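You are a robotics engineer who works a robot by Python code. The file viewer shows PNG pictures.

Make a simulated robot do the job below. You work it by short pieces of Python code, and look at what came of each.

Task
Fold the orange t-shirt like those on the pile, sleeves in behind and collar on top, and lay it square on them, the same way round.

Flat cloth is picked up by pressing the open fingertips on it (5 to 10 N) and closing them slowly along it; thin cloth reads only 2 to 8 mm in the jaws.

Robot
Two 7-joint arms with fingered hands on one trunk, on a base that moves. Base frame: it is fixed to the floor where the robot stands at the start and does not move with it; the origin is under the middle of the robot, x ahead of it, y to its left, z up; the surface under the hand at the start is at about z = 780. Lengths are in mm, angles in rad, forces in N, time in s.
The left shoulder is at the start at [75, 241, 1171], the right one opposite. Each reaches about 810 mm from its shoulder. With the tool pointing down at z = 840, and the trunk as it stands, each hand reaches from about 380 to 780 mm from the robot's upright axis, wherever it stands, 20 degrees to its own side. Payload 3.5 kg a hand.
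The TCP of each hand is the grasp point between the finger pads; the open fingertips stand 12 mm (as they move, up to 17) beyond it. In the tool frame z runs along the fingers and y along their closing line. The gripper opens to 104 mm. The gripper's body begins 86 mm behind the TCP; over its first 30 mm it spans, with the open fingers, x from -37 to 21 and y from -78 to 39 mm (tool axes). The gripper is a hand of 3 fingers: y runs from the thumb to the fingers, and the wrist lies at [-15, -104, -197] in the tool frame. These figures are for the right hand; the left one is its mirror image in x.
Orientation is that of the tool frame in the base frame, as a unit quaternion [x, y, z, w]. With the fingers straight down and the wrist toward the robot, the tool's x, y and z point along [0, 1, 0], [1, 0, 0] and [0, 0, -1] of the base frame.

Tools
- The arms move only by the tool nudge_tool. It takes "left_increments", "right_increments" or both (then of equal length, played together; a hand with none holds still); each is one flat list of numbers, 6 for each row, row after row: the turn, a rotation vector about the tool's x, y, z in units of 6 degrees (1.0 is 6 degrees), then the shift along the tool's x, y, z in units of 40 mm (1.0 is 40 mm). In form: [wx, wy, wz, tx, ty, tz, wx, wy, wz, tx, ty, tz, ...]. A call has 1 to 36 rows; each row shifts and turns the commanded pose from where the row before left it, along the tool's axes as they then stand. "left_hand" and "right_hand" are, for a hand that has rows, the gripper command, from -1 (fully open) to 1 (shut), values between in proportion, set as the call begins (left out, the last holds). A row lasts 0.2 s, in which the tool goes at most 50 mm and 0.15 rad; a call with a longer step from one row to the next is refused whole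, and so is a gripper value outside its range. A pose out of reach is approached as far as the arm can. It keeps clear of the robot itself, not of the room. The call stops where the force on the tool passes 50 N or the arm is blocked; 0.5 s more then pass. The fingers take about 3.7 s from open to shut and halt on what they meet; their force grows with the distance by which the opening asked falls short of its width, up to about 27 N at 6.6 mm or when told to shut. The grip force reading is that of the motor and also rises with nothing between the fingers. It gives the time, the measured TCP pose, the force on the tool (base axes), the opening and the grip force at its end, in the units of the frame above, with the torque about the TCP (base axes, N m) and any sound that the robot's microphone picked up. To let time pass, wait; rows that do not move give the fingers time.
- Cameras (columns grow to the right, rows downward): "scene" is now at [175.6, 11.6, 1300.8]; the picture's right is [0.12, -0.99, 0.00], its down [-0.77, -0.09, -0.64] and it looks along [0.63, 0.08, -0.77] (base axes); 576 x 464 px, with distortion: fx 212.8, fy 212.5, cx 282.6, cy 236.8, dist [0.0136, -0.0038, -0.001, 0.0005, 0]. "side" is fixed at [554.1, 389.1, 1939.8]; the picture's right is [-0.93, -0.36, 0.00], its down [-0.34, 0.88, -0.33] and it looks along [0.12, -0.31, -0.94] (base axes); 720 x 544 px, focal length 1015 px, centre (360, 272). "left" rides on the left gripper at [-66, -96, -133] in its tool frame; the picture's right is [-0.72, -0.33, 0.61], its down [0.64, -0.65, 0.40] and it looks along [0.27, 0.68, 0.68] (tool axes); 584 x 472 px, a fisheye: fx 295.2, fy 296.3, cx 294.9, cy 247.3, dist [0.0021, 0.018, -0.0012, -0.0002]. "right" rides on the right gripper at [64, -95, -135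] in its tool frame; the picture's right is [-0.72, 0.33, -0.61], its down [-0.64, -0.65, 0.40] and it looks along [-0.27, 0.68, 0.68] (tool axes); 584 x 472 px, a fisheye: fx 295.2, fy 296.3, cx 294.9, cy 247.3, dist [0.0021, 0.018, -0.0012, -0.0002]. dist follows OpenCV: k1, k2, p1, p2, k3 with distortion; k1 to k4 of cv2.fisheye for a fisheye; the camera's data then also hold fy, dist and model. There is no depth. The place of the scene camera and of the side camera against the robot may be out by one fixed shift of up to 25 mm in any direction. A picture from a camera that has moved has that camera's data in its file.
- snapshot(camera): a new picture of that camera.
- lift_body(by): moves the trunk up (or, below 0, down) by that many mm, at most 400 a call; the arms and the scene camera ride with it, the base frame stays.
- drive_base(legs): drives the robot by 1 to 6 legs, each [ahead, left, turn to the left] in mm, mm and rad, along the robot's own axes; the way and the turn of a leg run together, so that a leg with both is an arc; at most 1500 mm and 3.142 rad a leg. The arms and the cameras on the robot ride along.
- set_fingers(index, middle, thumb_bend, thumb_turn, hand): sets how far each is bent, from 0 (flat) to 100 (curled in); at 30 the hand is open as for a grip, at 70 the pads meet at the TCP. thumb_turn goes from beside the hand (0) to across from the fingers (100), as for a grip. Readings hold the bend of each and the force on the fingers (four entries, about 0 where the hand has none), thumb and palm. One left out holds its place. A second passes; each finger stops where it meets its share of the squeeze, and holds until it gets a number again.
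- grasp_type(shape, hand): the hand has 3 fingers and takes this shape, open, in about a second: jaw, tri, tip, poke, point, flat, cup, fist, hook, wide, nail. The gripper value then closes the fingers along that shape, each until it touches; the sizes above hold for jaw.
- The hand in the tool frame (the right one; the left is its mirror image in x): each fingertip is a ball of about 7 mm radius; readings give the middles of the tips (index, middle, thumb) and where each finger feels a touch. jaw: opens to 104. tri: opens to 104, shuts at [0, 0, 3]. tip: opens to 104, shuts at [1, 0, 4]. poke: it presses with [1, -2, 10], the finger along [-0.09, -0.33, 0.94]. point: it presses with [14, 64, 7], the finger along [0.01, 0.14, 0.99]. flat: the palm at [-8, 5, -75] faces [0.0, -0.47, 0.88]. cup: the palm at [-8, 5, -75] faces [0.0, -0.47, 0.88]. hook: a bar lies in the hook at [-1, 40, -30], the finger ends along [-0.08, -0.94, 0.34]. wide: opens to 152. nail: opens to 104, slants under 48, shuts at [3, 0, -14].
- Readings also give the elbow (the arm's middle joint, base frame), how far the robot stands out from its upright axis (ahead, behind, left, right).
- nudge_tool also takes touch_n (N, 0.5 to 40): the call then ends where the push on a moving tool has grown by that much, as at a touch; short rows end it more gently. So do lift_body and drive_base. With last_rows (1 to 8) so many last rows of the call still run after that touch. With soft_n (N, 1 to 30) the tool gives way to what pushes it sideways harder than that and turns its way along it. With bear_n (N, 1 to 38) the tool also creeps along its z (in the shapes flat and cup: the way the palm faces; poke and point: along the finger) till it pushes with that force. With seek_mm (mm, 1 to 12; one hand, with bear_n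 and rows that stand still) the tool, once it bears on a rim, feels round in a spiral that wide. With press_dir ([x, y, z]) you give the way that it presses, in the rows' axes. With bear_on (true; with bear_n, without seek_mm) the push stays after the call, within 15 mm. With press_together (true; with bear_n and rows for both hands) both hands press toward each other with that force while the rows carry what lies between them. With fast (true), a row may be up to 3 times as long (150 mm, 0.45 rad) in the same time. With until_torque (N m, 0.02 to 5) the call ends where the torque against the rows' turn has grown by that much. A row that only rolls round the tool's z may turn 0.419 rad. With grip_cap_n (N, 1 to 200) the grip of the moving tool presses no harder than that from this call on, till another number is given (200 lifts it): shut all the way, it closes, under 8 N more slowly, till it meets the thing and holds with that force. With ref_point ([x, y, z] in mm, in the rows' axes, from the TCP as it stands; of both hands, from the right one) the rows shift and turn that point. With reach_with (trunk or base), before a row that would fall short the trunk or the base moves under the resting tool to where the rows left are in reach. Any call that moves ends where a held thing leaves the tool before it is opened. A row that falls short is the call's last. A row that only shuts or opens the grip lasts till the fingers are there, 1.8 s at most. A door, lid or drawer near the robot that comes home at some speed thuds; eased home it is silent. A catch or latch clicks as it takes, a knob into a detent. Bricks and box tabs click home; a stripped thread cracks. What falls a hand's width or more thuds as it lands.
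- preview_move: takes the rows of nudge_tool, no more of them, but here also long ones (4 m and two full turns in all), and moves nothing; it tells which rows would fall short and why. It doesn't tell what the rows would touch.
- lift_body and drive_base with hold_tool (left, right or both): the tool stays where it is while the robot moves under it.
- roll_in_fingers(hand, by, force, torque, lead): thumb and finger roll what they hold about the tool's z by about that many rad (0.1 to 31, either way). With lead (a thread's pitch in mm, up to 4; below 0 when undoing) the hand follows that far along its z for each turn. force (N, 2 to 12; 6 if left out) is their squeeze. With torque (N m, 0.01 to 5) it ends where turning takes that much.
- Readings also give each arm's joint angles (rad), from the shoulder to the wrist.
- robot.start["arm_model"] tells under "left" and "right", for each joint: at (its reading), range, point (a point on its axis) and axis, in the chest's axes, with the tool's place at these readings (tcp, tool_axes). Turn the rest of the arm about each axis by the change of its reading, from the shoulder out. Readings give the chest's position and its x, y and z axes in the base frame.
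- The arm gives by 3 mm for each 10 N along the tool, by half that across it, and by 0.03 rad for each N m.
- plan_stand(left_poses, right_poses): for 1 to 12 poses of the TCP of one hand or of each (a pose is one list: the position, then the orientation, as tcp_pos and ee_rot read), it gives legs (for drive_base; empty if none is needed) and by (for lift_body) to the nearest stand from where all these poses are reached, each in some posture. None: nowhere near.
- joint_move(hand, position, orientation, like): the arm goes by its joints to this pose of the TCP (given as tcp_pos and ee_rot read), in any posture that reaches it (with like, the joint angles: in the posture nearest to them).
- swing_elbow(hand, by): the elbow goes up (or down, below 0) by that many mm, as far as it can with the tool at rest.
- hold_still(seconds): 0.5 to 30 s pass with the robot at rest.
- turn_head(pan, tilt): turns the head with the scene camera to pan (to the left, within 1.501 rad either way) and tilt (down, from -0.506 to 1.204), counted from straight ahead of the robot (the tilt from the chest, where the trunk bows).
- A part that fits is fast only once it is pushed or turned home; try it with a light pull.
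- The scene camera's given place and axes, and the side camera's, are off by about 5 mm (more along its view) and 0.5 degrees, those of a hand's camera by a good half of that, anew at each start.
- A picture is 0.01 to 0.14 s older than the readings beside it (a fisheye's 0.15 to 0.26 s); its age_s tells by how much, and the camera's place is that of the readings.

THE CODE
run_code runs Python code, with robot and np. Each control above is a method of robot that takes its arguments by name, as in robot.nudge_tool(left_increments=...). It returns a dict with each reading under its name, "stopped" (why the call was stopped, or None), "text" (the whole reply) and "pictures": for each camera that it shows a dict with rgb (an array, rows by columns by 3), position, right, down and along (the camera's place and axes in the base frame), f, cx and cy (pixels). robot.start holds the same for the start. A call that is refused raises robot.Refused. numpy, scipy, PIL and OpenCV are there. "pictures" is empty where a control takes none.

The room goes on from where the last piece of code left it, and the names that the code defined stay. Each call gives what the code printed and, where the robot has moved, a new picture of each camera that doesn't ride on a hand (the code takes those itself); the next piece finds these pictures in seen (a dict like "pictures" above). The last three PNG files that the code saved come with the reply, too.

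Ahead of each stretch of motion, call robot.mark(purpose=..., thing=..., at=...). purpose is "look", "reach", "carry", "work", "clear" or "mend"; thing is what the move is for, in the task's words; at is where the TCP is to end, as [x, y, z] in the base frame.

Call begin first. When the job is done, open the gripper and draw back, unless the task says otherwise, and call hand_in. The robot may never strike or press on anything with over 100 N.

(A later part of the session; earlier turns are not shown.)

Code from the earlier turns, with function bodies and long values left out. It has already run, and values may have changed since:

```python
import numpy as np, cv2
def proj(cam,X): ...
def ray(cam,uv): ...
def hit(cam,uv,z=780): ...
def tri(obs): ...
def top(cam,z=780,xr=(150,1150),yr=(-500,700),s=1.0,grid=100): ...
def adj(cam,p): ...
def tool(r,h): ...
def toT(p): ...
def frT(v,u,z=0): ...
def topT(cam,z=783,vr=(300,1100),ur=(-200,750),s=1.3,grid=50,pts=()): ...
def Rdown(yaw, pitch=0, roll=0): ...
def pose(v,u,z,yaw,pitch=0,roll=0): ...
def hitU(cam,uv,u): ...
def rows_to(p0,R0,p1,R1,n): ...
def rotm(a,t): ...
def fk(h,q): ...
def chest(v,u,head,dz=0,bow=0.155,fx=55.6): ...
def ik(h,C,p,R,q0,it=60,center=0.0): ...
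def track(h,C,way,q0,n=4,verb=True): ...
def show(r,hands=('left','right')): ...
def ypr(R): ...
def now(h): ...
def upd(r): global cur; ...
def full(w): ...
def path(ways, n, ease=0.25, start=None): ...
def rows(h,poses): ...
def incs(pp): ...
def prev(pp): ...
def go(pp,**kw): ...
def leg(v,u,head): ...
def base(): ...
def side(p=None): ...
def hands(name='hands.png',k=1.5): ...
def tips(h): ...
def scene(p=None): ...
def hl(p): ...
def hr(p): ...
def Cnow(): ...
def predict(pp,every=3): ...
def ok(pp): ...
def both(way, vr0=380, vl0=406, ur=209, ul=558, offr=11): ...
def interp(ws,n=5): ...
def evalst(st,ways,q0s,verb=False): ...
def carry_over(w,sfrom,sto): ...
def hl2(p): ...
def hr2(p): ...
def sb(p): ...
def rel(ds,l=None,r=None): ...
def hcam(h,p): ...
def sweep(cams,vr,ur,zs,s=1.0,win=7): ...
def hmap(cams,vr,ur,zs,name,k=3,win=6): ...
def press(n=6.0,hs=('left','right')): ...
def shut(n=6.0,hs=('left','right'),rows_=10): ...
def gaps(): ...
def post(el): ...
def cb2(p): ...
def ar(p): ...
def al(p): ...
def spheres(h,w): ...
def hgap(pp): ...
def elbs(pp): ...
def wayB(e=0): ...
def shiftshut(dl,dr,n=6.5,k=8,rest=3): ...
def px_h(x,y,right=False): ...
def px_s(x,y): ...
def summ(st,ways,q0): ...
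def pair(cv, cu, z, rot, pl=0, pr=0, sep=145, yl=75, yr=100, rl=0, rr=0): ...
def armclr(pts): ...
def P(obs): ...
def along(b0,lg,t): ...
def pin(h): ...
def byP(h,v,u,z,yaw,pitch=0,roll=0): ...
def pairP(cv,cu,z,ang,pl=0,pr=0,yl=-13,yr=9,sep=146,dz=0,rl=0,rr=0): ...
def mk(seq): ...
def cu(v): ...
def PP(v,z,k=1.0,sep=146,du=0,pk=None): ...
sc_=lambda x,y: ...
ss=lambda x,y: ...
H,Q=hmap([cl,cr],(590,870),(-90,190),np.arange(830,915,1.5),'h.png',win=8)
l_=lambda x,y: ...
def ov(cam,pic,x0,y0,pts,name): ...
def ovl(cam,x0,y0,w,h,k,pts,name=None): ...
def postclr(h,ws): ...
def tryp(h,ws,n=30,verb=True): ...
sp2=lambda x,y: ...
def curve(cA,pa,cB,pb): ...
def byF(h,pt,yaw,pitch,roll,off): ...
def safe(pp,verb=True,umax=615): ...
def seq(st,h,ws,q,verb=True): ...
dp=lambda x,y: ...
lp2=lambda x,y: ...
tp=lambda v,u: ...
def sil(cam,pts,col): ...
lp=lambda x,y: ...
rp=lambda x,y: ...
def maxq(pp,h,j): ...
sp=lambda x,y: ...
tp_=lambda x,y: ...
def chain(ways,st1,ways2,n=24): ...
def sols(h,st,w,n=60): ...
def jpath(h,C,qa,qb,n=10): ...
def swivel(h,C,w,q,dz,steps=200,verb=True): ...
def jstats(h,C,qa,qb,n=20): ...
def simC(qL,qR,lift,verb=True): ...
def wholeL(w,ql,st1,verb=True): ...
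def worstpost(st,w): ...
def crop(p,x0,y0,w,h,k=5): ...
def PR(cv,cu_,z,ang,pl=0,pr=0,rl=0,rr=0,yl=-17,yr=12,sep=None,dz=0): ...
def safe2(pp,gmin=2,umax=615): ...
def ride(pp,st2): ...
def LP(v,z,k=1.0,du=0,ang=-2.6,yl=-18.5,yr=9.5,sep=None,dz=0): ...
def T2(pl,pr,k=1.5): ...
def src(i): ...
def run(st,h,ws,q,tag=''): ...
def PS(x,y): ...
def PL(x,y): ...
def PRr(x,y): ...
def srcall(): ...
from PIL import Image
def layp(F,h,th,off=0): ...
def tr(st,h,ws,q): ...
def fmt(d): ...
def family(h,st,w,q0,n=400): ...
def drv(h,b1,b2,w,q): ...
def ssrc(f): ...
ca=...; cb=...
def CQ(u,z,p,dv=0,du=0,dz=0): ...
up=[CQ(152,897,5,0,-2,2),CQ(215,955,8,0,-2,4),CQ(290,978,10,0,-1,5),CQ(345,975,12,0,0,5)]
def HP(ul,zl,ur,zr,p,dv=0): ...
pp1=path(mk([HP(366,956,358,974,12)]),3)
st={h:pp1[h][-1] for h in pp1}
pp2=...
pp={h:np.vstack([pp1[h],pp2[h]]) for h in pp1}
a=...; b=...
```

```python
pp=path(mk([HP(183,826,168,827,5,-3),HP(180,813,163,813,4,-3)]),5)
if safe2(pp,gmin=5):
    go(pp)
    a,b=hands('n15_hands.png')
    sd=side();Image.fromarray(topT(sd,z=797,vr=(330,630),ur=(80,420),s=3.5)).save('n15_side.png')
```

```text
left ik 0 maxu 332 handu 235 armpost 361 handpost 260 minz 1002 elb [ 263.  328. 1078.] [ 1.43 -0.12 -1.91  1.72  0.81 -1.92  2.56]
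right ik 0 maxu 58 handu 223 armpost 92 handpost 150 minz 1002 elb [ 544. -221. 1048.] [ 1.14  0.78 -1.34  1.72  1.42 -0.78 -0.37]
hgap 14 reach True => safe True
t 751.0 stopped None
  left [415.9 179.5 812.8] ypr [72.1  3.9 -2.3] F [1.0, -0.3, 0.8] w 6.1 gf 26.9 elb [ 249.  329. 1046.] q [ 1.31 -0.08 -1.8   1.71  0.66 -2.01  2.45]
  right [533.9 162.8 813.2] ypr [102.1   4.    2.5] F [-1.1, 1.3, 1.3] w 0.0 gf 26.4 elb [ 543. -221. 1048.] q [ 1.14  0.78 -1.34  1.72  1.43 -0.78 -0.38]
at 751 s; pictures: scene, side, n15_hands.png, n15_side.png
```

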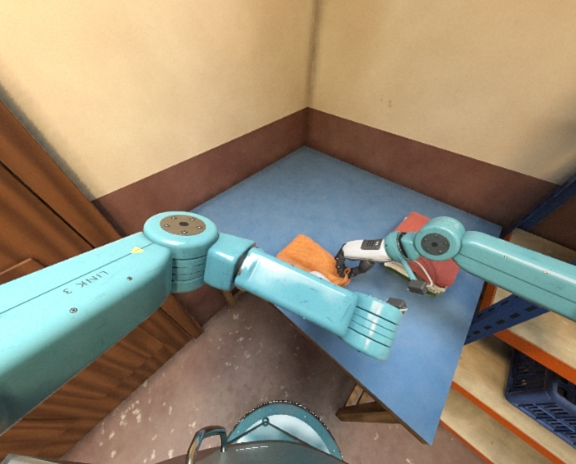

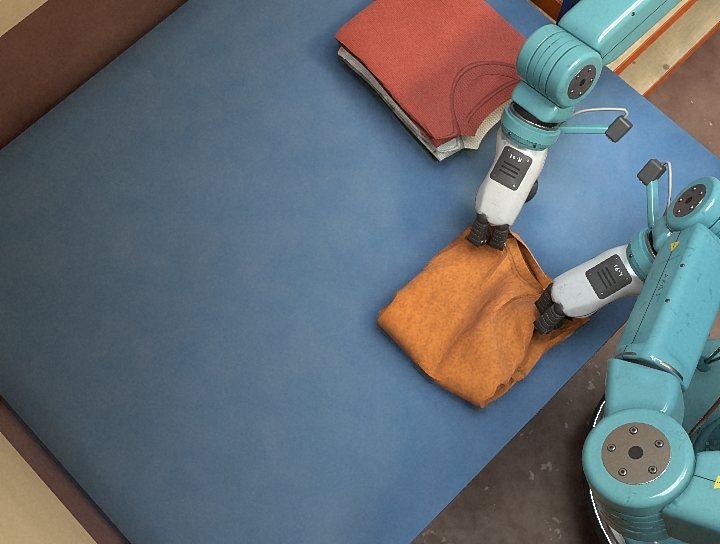

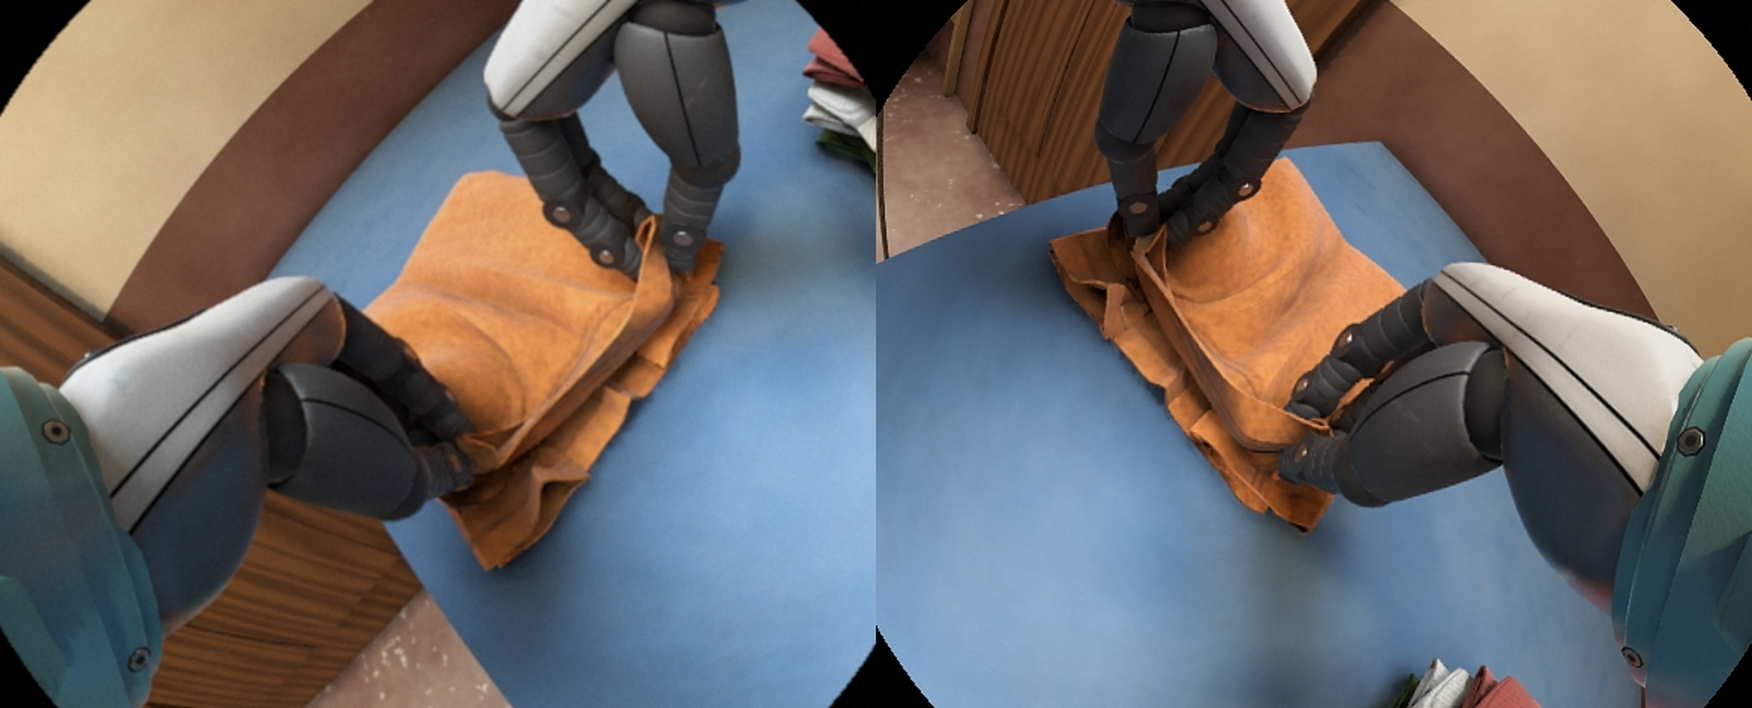

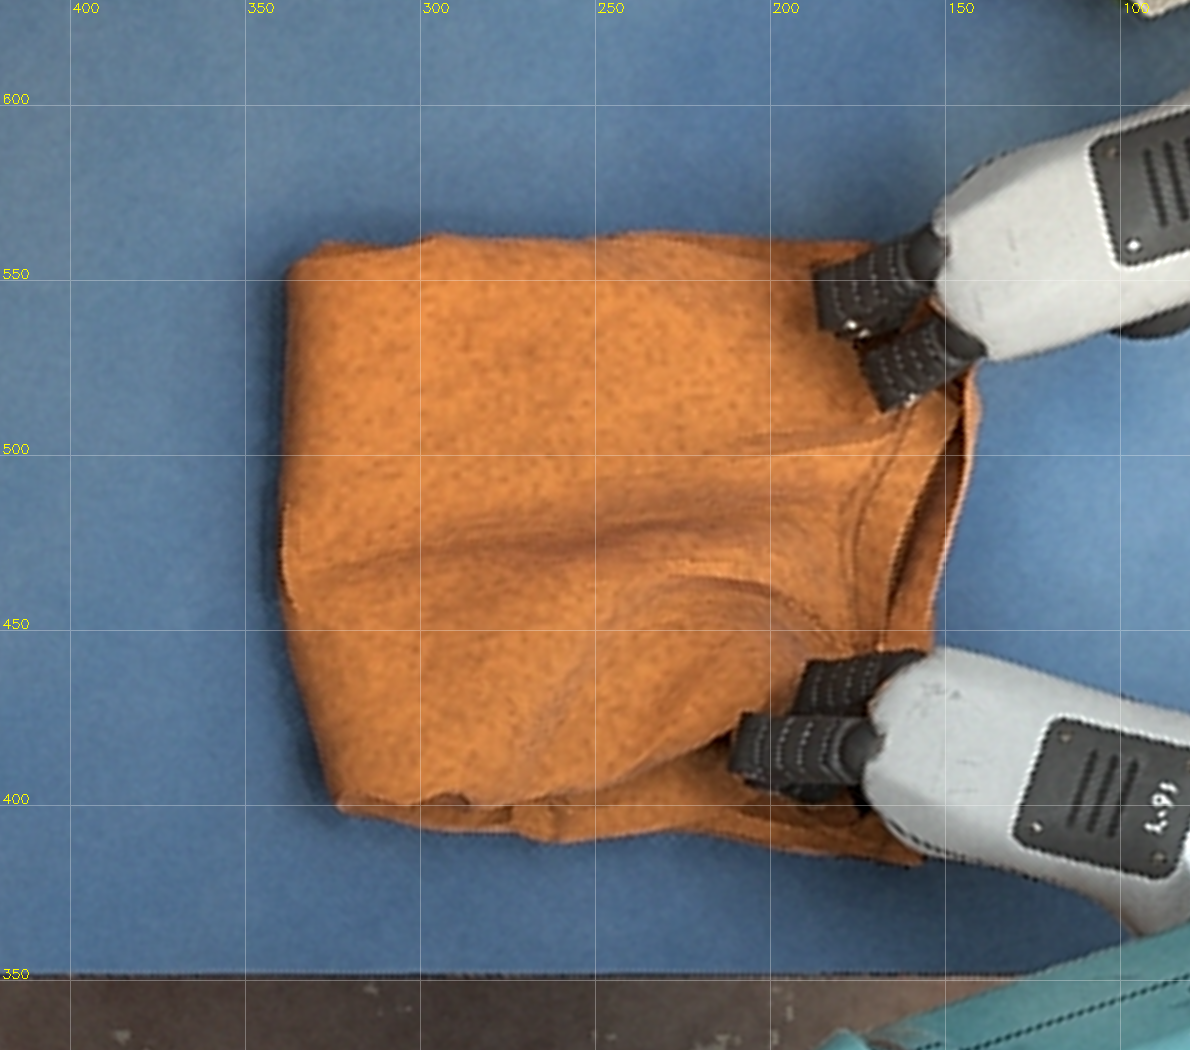

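```python
robot.mark(purpose='clear',thing='orange t-shirt',at=[float(x) for x in frT(476,160,862)])
w0={h:np.array([now(h)]*3) for h in('left','right')}
for h in w0: w0[h][:,2]+=[1,3,5]
pp2=path(mk([HP(174,835,158,835,4,-3),HP(165,865,158,865,4,-2)]),6,start={h:w0[h][-1] for h in w0})
pp={h:np.vstack([w0[h],pp2[h]]) for h in w0}
if safe2(pp,gmin=5):
    go(pp,left_hand=-0.1,right_hand=-0.1)
    a,b=hands('n16_hands.png')
    sd=side();Image.fromarray(topT(sd,z=797,vr=(330,630),ur=(80,420),s=3.5)).save('n16_side.png')
```

```text
left ik 0 maxu 330 handu 228 armpost 352 handpost 249 minz 1003 elb [ 276.  321. 1114.] [ 1.55 -0.16 -1.84  1.77  0.95 -1.98  2.59]
right ik 0 maxu 53 handu 211 armpost 89 handpost 145 minz 1003 elb [ 551. -230. 1070.] [ 1.22  0.83 -1.3   1.82  1.46 -0.86 -0.3 ]
hgap 12 reach True => safe True
t 753.2 stopped None
  left [417.2 165.6 865.4] ypr [72.1  4.  -2.3] F [0.6, -0.1, -1.0] w 58.1 gf 0.1 elb [ 273.  322. 1104.] q [ 1.52 -0.15 -1.81  1.77  0.92 -2.01  2.56]
  right [535.5 158.1 865.2] ypr [102.1   4.    2.5] F [-0.5, 0.0, 0.3] w 57.5 gf 0.0 elb [ 551. -229. 1070.] q [ 1.22  0.83 -1.3   1.82  1.46 -0.87 -0.31]
at 753 s; pictures: scene, side, n16_hands.png, n16_side.png
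```

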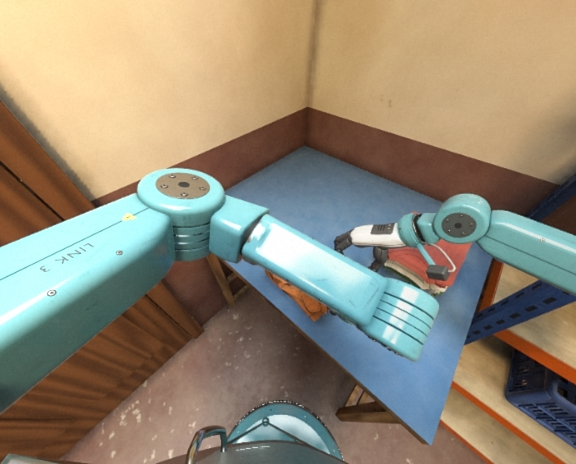

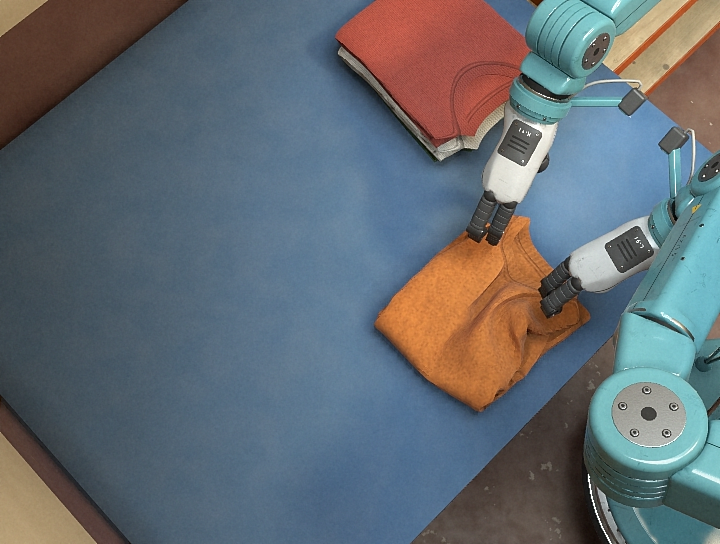

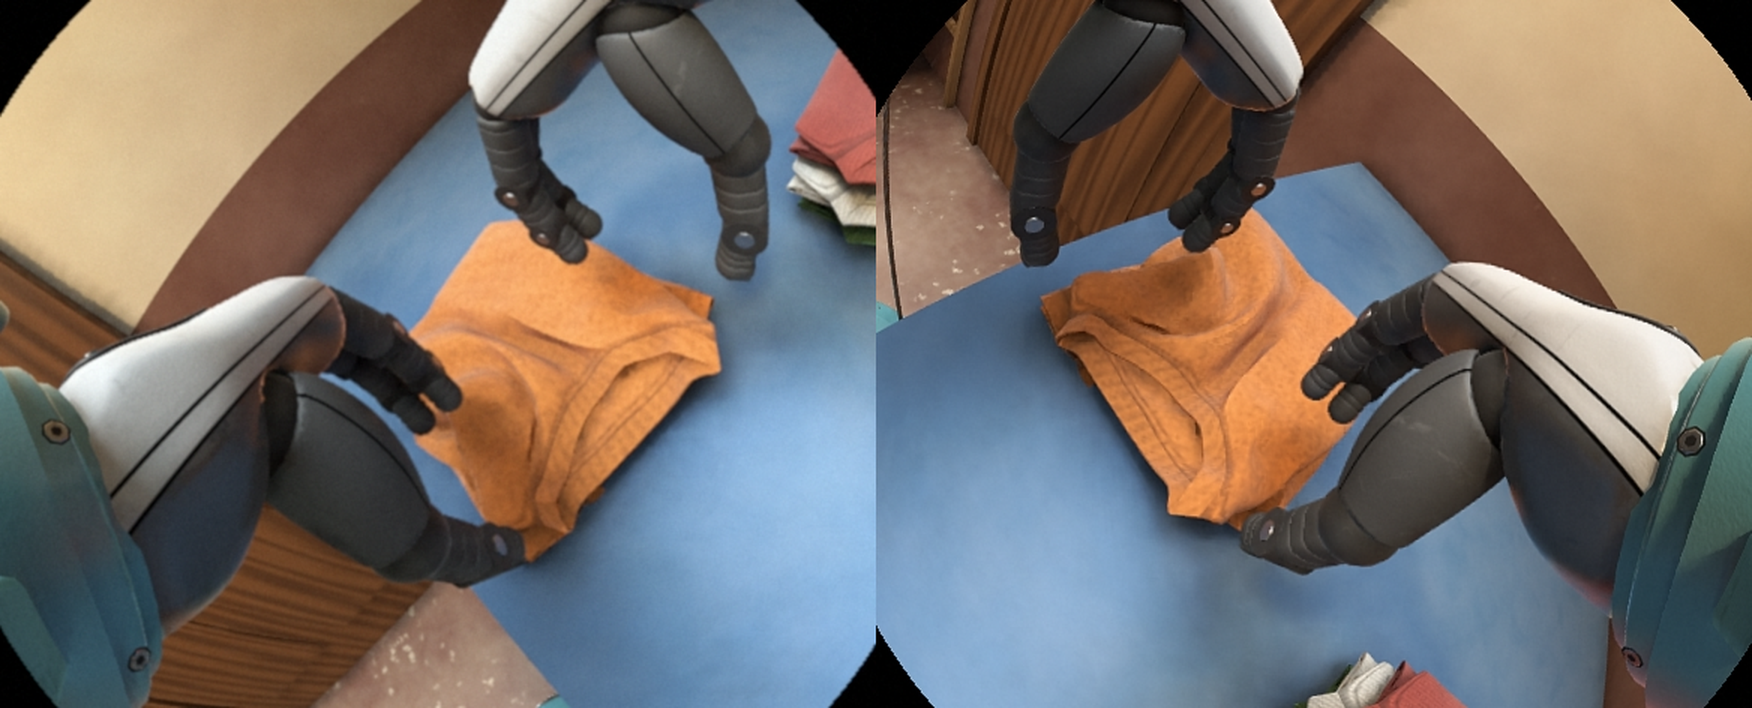

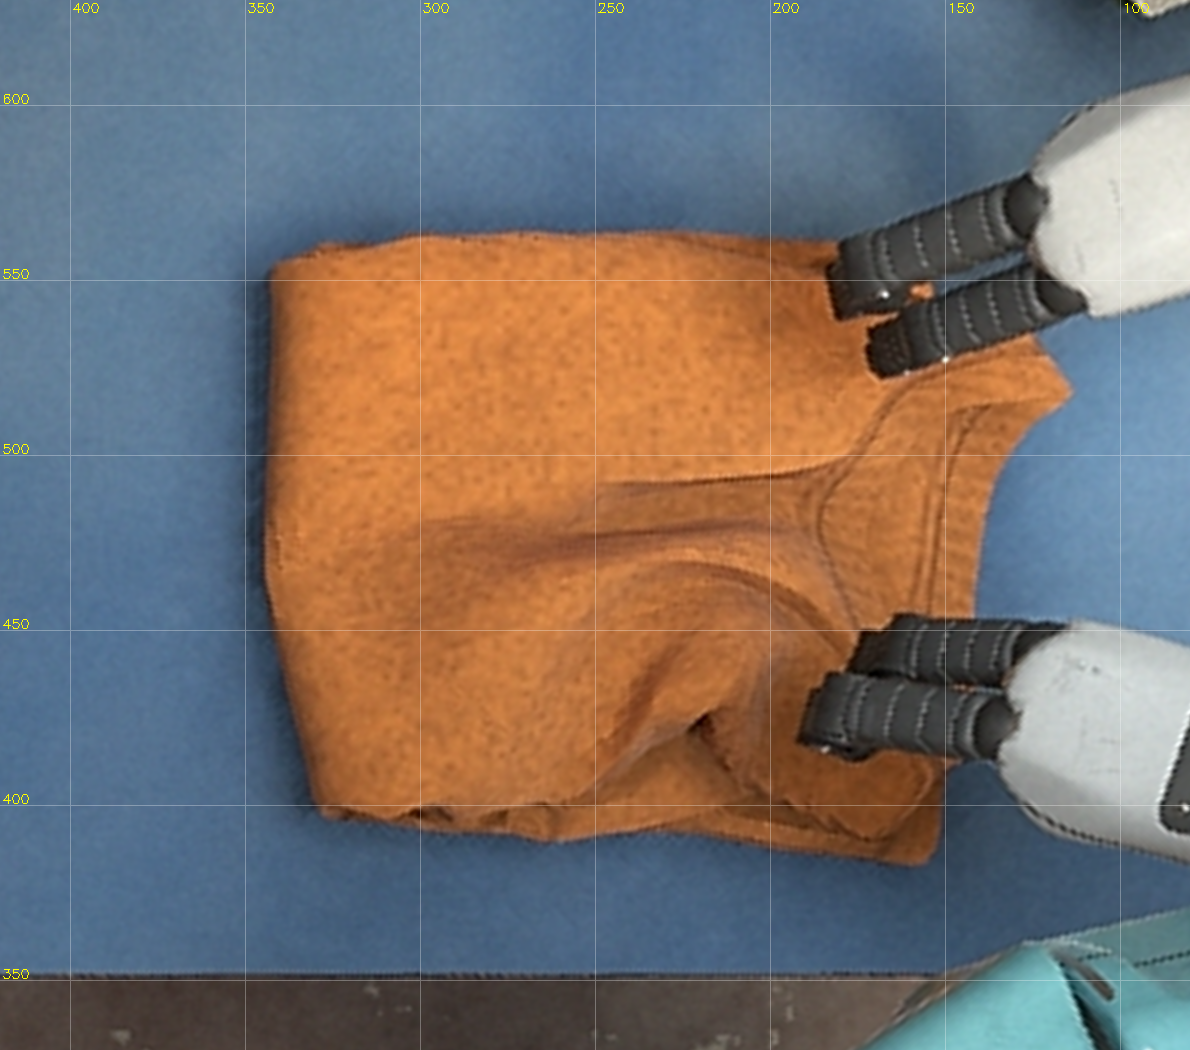

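```python
Image.fromarray(np.hstack([crop(a,260,135,240,260,4),crop(b,95,125,240,260,4)])).save('n16_zoom.png')
Image.fromarray(crop(sd,360,195,245,235,5)).save('n16_szoom.png')
sc=scene();Image.fromarray(crop(sc,250,240,110,100,9)).save('n16_sc.png')
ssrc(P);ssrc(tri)
```

```text
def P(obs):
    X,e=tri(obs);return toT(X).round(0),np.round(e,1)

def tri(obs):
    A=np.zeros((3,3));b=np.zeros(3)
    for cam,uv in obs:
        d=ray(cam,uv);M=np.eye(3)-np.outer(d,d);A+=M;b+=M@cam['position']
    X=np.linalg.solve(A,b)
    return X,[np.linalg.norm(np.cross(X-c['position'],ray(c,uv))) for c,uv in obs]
at 753 s; pictures: n16_zoom.png, n16_szoom.png, n16_sc.png
```

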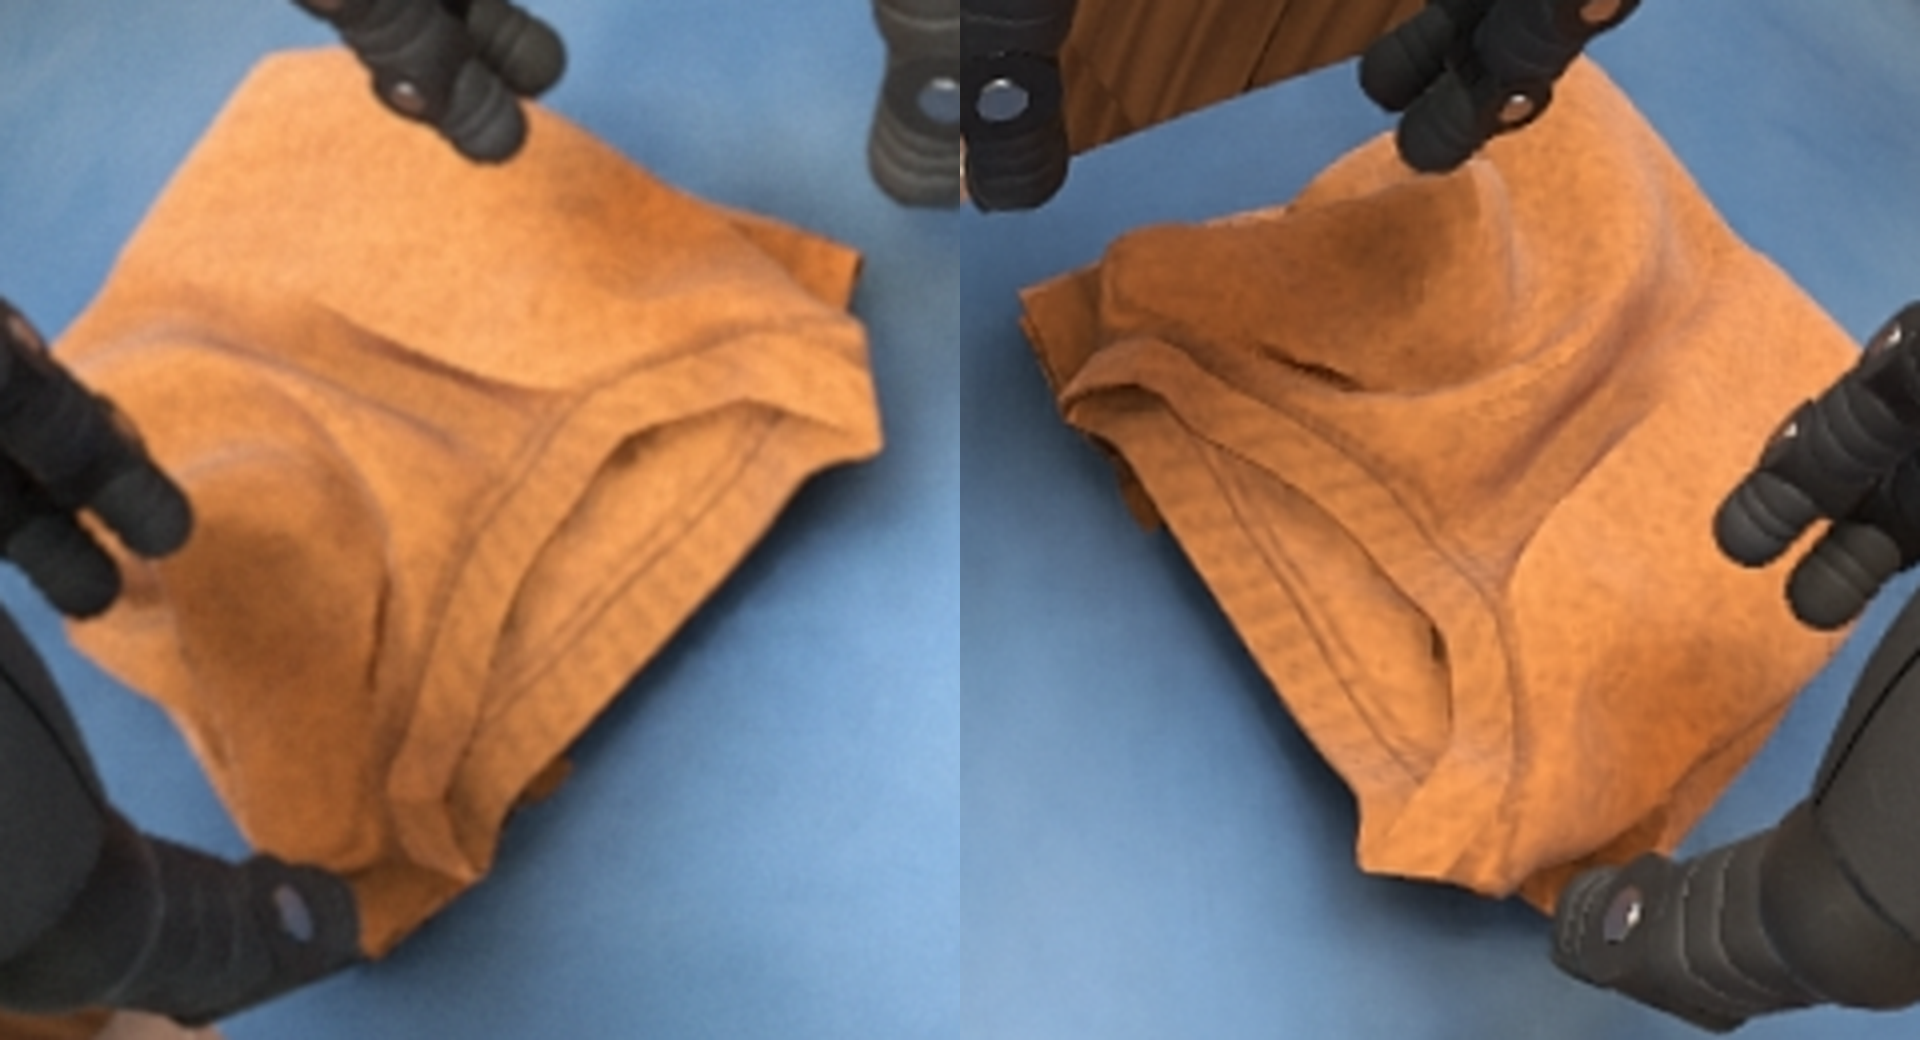

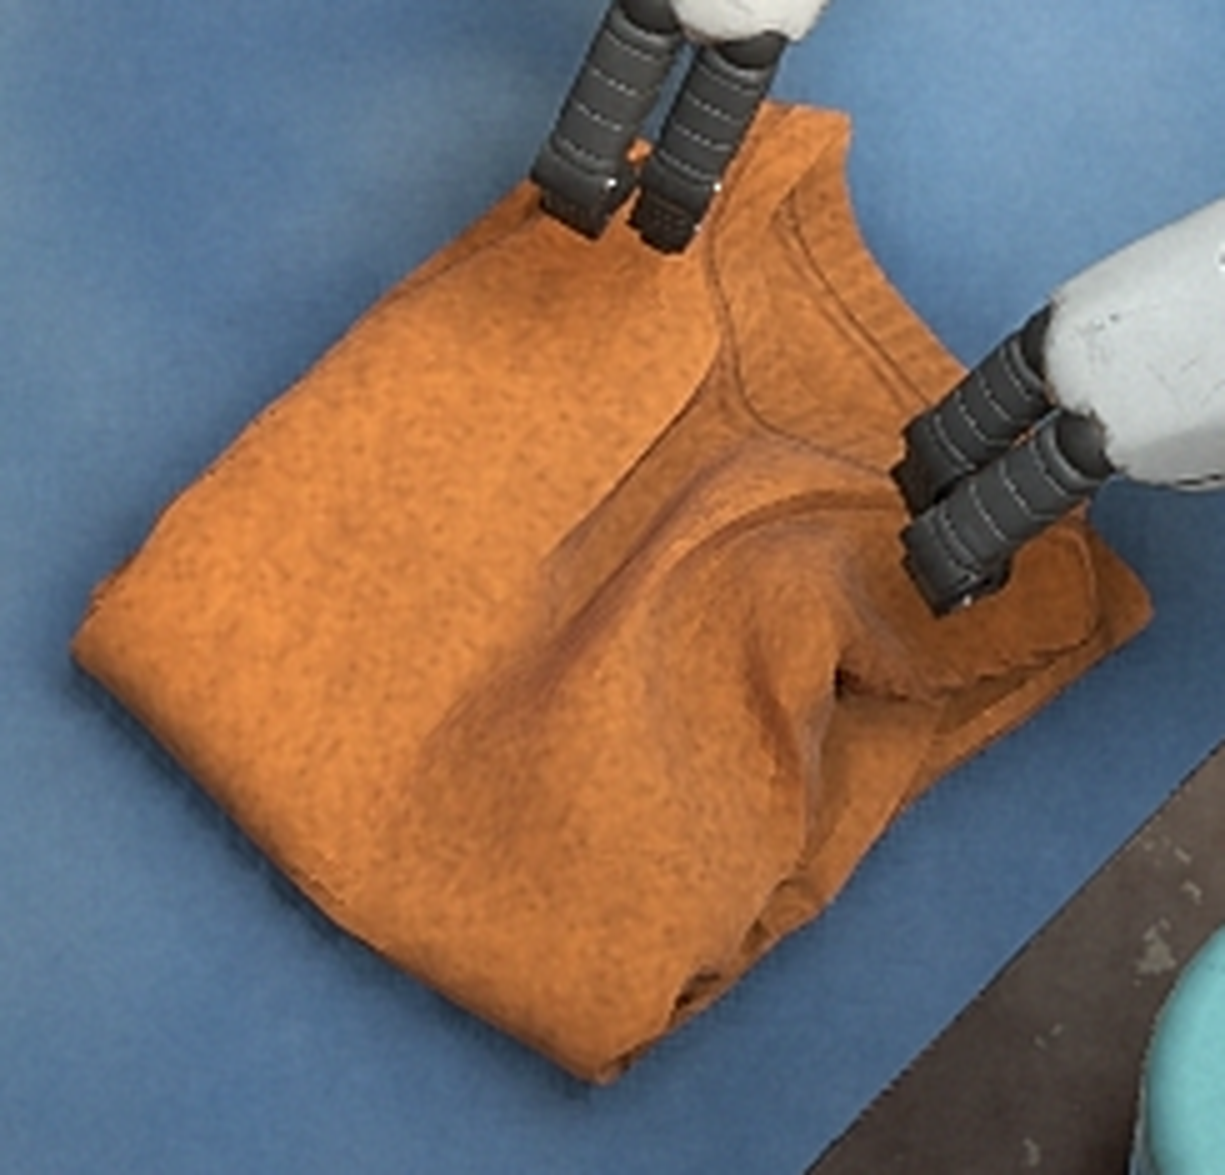

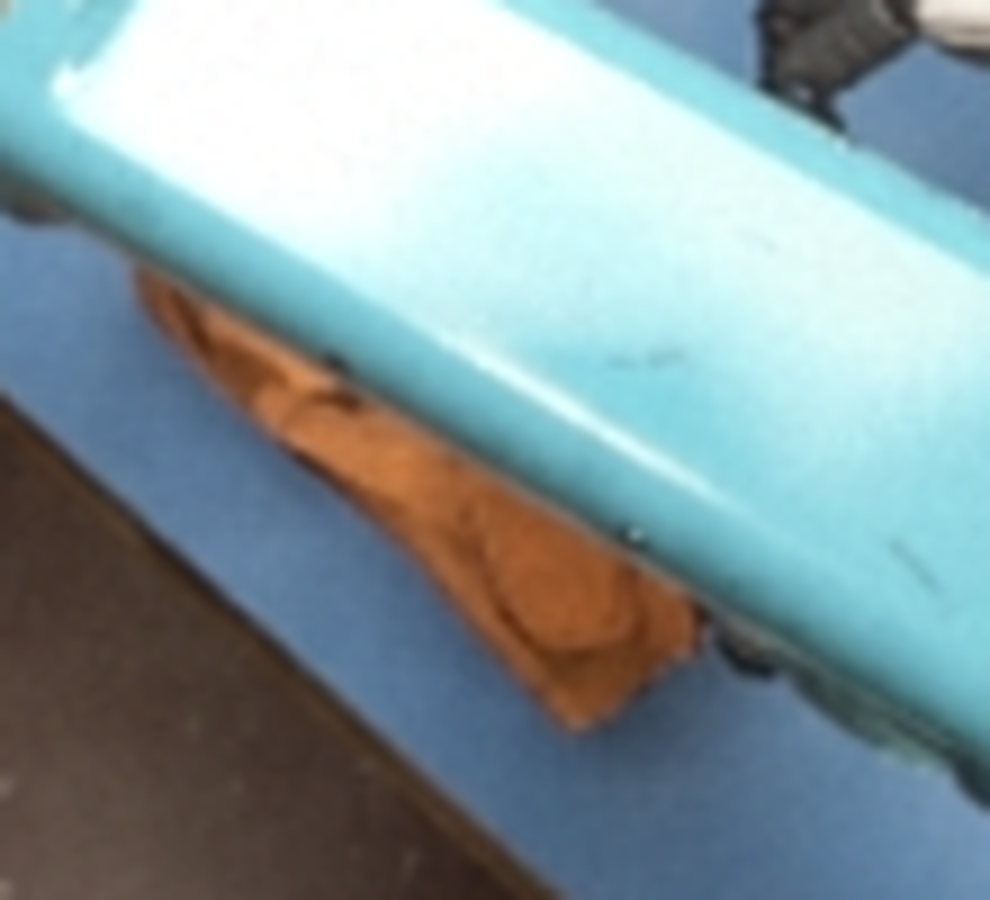

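```python
import matplotlib
def hmap(c1,c2,vr,ur,zs,s=1.5,win=9):
    sc_=[]
    for z in zs:
        ims=[]
        for c in(c1,c2):
            g=topT(c,z,vr,ur,s,grid=0).astype(np.float32)[...,:2].sum(2)
            g=np.log(g+5);g=cv2.GaussianBlur(g,(0,0),0.8)-cv2.GaussianBlur(g,(0,0),5);ims.append(g)
        f=lambda x:cv2.GaussianBlur(x,(0,0),win)
        sc_.append(f(ims[0]*ims[1])/np.sqrt(f(ims[0]**2)*f(ims[1]**2)+1e-10))
    S=np.array(sc_);return np.array(zs)[S.argmax(0)],S.max(0)
ca,cb=hcam('left',a),hcam('right',b)
vr=(380,580);ur=(100,360);zs=np.arange(780,860,1.5)
H,Sx=hmap(ca,cb,vr,ur,zs,win=7)
print('     ',' '.join('%4d'%u for u in range(340,109,-15)))
for v in range(565,384,-15):
    print('%4d '%v,' '.join(('%4d'%(H[int((vr[1]-v)*1.5),int((ur[1]-u)*1.5)]-782) if Sx[int((vr[1]-v)*1.5),int((ur[1]-u)*1.5)]>0.6 else '   .') for u in range(340,109,-15)))
```

```text
Traceback (most recent call last):
  File "code339", line 1, in <module>
    import matplotlib
ModuleNotFoundError: No module named 'matplotlib'
at 753 s; pictures: none, as the robot has not moved
```

```python
exec(src(339).replace('import matplotlib\n',''))
```

```text
340  325  310  295  280  265  250  235  220  205  190  175  160  145  130  115
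 565     .    .    .    .    .    .    .    .   26    .    .    .    .    .    .    .
 550     .    .    .    .    .   40    .    .    .   29   29   31    .    .   20    .
 535     .    .    .    .    .    .    .    .    .   31   26   28    .    .   26   28
 520     .    .    .    .    .    .    .    .   28   29   28   26   26   31   28   28
 505    20   29    .    .    .    .    .   26   26   28   26   26   23   10   22   28
 490    19   26   35   28   26   29   29   25   25   58   56   11   14   -2   13   34
 475    16   22    .    .    .   35   37    .    .   22   16   10   13   -2   13   46
 460     .    .    .    .    .   41   38   35   34   31   25   13   -2   -2   13   37
 445    58    .    .    .    .    .    .    .    .   40   23   17   -2    0    8   43
 430     .    .    .   71   73    .    .    .    .    .   20   16   20   13   13    .
 415     .    .    .    .    .    .   28    .   26    .   76   22   20   19   19   44
 400     .    .    .    .    .    .    .   17    5    7    .    .    .    4   22   73
 385     .    .    .    .    .    .    .   13    5   37   38    .    .    .    .    .
at 753 s; pictures: none, as the robot has not moved
```

```python
robot.mark(purpose='mend',thing='orange t-shirt',at=[float(x) for x in frT(407,121,804)])
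pp1=path({'left':[(412,147,835,72,1,-2.5),(411,144,804,72,0,-2.5)]},6)
pp2=path({'left':[(408,122,804,72,0,-2.5)]},5,start={'left':pp1['left'][-1]})
pp={'left':np.vstack([pp1['left'],pp2['left']])}
if safe2(pp,gmin=5):
    go(pp);print(np.round(tips('left')))
    a,b=hands('n17_hands.png')
    sd=side();Image.fromarray(topT(sd,z=800,vr=(330,630),ur=(80,420),s=3.5)).save('n17_side.png')
```

```text
left ik 0 maxu 319 handu 210 armpost 340 handpost 234 minz 1000 elb [ 274.  289. 1073.] [ 1.4  -0.25 -1.92  1.64  0.88 -1.89  2.63]
hgap 13 reach True => safe True
t 755.7 stopped None
  left [408.  122.1 803.8] ypr [71.7  0.3 -2.6] F [0.6, 0.8, 0.6] w 58.1 gf 0.0 elb [ 256.  291. 1032.] q [ 1.24 -0.2  -1.79  1.64  0.68 -2.02  2.49]
  right [535.4 158.2 864.9] ypr [102.1   4.    2.5] F [0.2, 1.0, 0.3] w 57.5 gf 0.2 elb [ 552. -229. 1070.] q [ 1.22  0.83 -1.3   1.82  1.46 -0.87 -0.31]
[[425. 154. 800.]
 [410. 160. 799.]
 [397.  87. 801.]]
at 756 s; pictures: scene, side, n17_hands.png, n17_side.png
```

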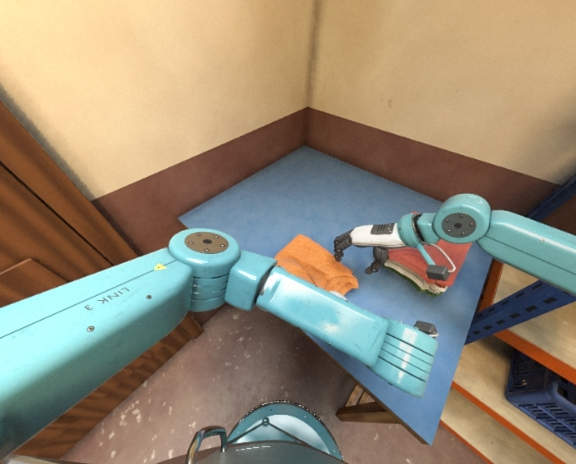

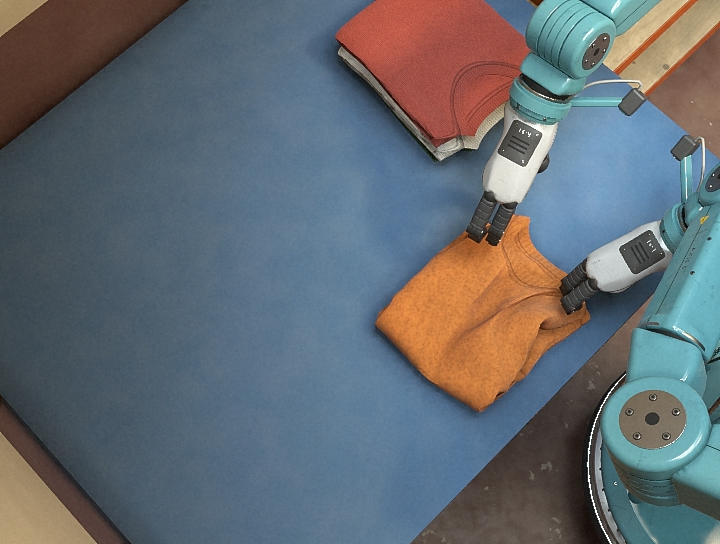

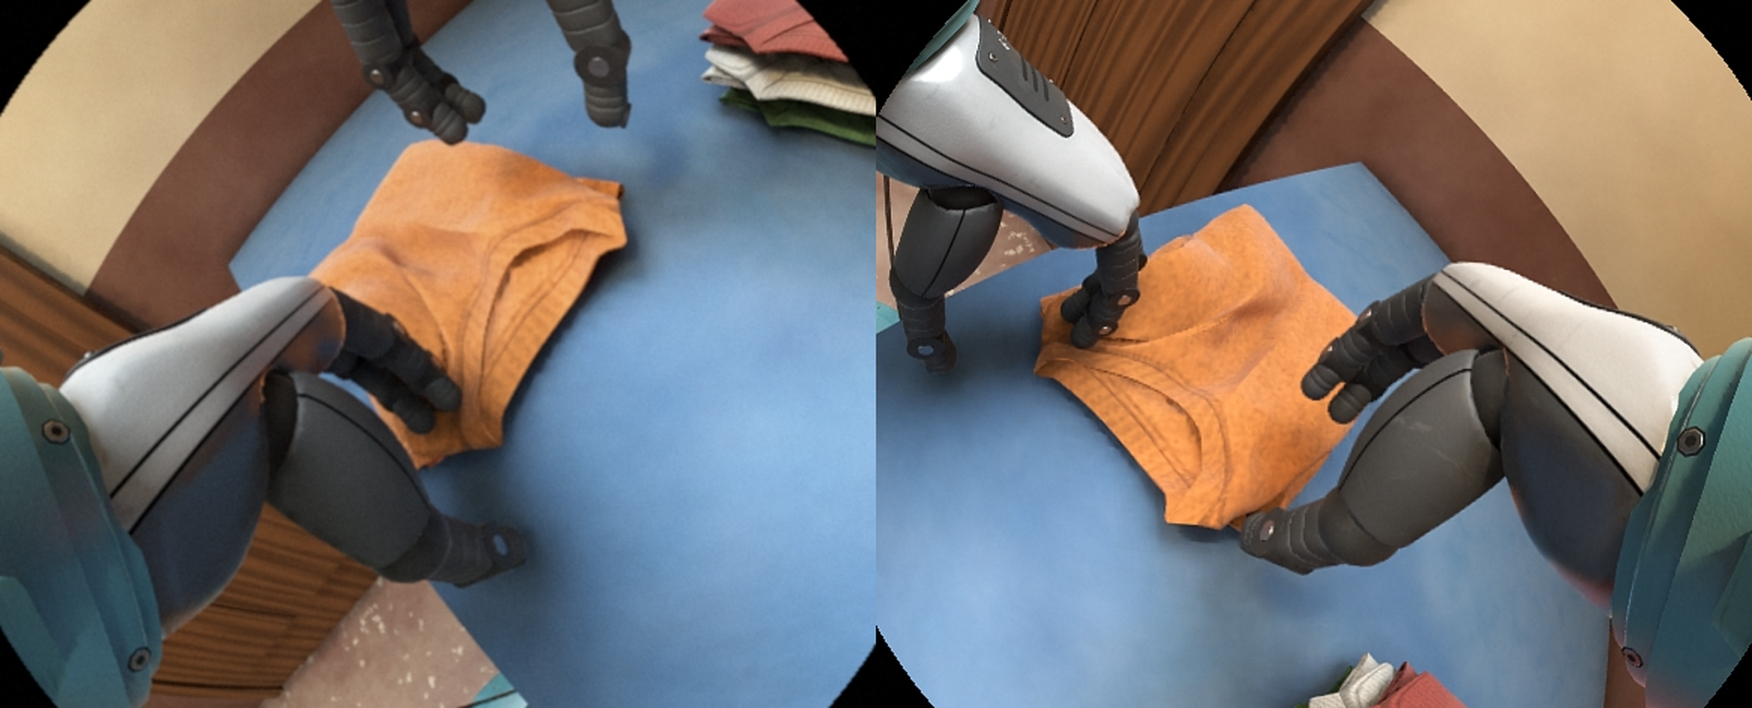

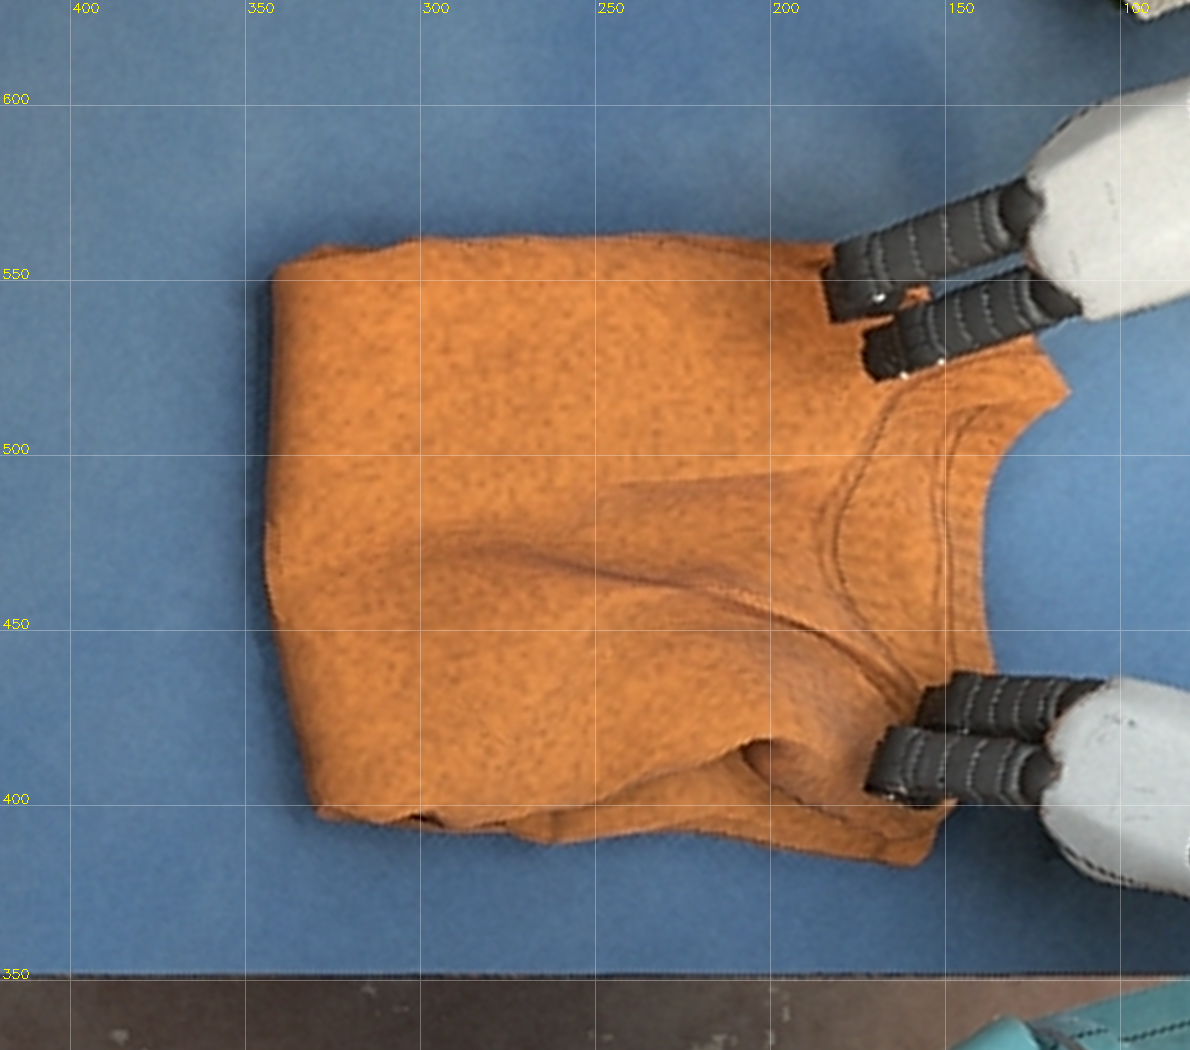

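```python
robot.mark(purpose='reach',thing='orange t-shirt',at=[float(x) for x in frT(414,160,800)])
pp=path({'left':[(409,126,835,72,1,-2.5),(414,152,865,72,3,-2.5)]},6)
if safe2(pp,gmin=5):
    go(pp)
    a,b=hands('n18_hands.png')
    sd=side();Image.fromarray(topT(sd,z=800,vr=(330,630),ur=(80,420),s=3.5)).save('n18_side.png')
    ca,cb=hcam('left',a),hcam('right',b)
    def ptab(c1,c2,vr,ur,z0,zs,step=15,thr=0.55,win=7):
        H,Sx=hmap(c1,c2,vr,ur,zs,win=win)
        us=range(ur[1]-10,ur[0],-step);print('     ',' '.join('%4d'%u for u in us))
        for v in range(vr[1]-10,vr[0],-step):
            i=int((vr[1]-v)*1.5);print('%4d '%v,' '.join(('%4d'%(H[i,int((ur[1]-u)*1.5)]-z0) if Sx[i,int((ur[1]-u)*1.5)]>thr else '   .') for u in us))
    ptab(ca,cb,(380,575),(110,350),782,np.arange(780,850,1.5))
    Image.fromarray(np.hstack([topT(c,z=803,vr=(370,590),ur=(90,280),s=4.5,grid=25) for c in(ca,cb)])).save('n18_rect.png')
```

```text
left ik 0 maxu 313 handu 201 armpost 341 handpost 235 minz 1007 elb [ 279.  313. 1114.] [ 1.55 -0.19 -1.83  1.77  0.98 -1.98  2.61]
hgap 15 reach True => safe True
t 757.4 stopped None
  left [413.8 151.8 864.9] ypr [71.8  2.3 -2.5] F [0.1, 0.0, -0.7] w 58.1 gf 0.0 elb [ 275.  316. 1103.] q [ 1.51 -0.17 -1.8   1.77  0.94 -2.01  2.58]
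  right [535.5 158.2 864.7] ypr [102.1   4.    2.5] F [-0.6, 0.5, 0.5] w 57.5 gf 0.0 elb [ 551. -229. 1070.] q [ 1.22  0.83 -1.3   1.82  1.46 -0.87 -0.31]
       340  325  310  295  280  265  250  235  220  205  190  175  160  145  130  115
 565     .    .    .    .    .    .    .   25   28    .    .    .    .    .    .   58
 550     .    .    .    .    .    .    .   32   34    .   29   34    .    .   14    .
 535    17    .    .    .    .    .    .    .    .    .    .    .    .    .   17   17
 520     .    .    .    .    .    .    .    .    .    .    .    .   40   32    .   -2
 505     .    .    .    .    .    .    .    .   32   32   35    .   46   35    .    2
 490     .    .    .    .    .    .    .   29   31   31    .    .    .    .    .    5
 475     .    .    .    .    .    .   29   29   25    .    .    .    .    .    .    5
 460     .    .    .    .    .    .   41   41    .   29   26    .    .    .    .   -2
 445     .    .    .    .    .    .    .    .    .    .   13    1    .    .    .    4
 430     .    .    .    .    .    .    .    .    .    .   11    7    1    .    .    0
 415     .    .    .    .    .    .    .   38    .    .    .    .    0    .   19   17
 400     .    .    .   38    .    .    .    .    .   10    7    .    .    .    .    .
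 385     .    .    .   38    .    .   16    .    .   10    2    .    .    .    .    .
at 757 s; pictures: scene, side, n18_hands.png, n18_side.png, n18_rect.png
```

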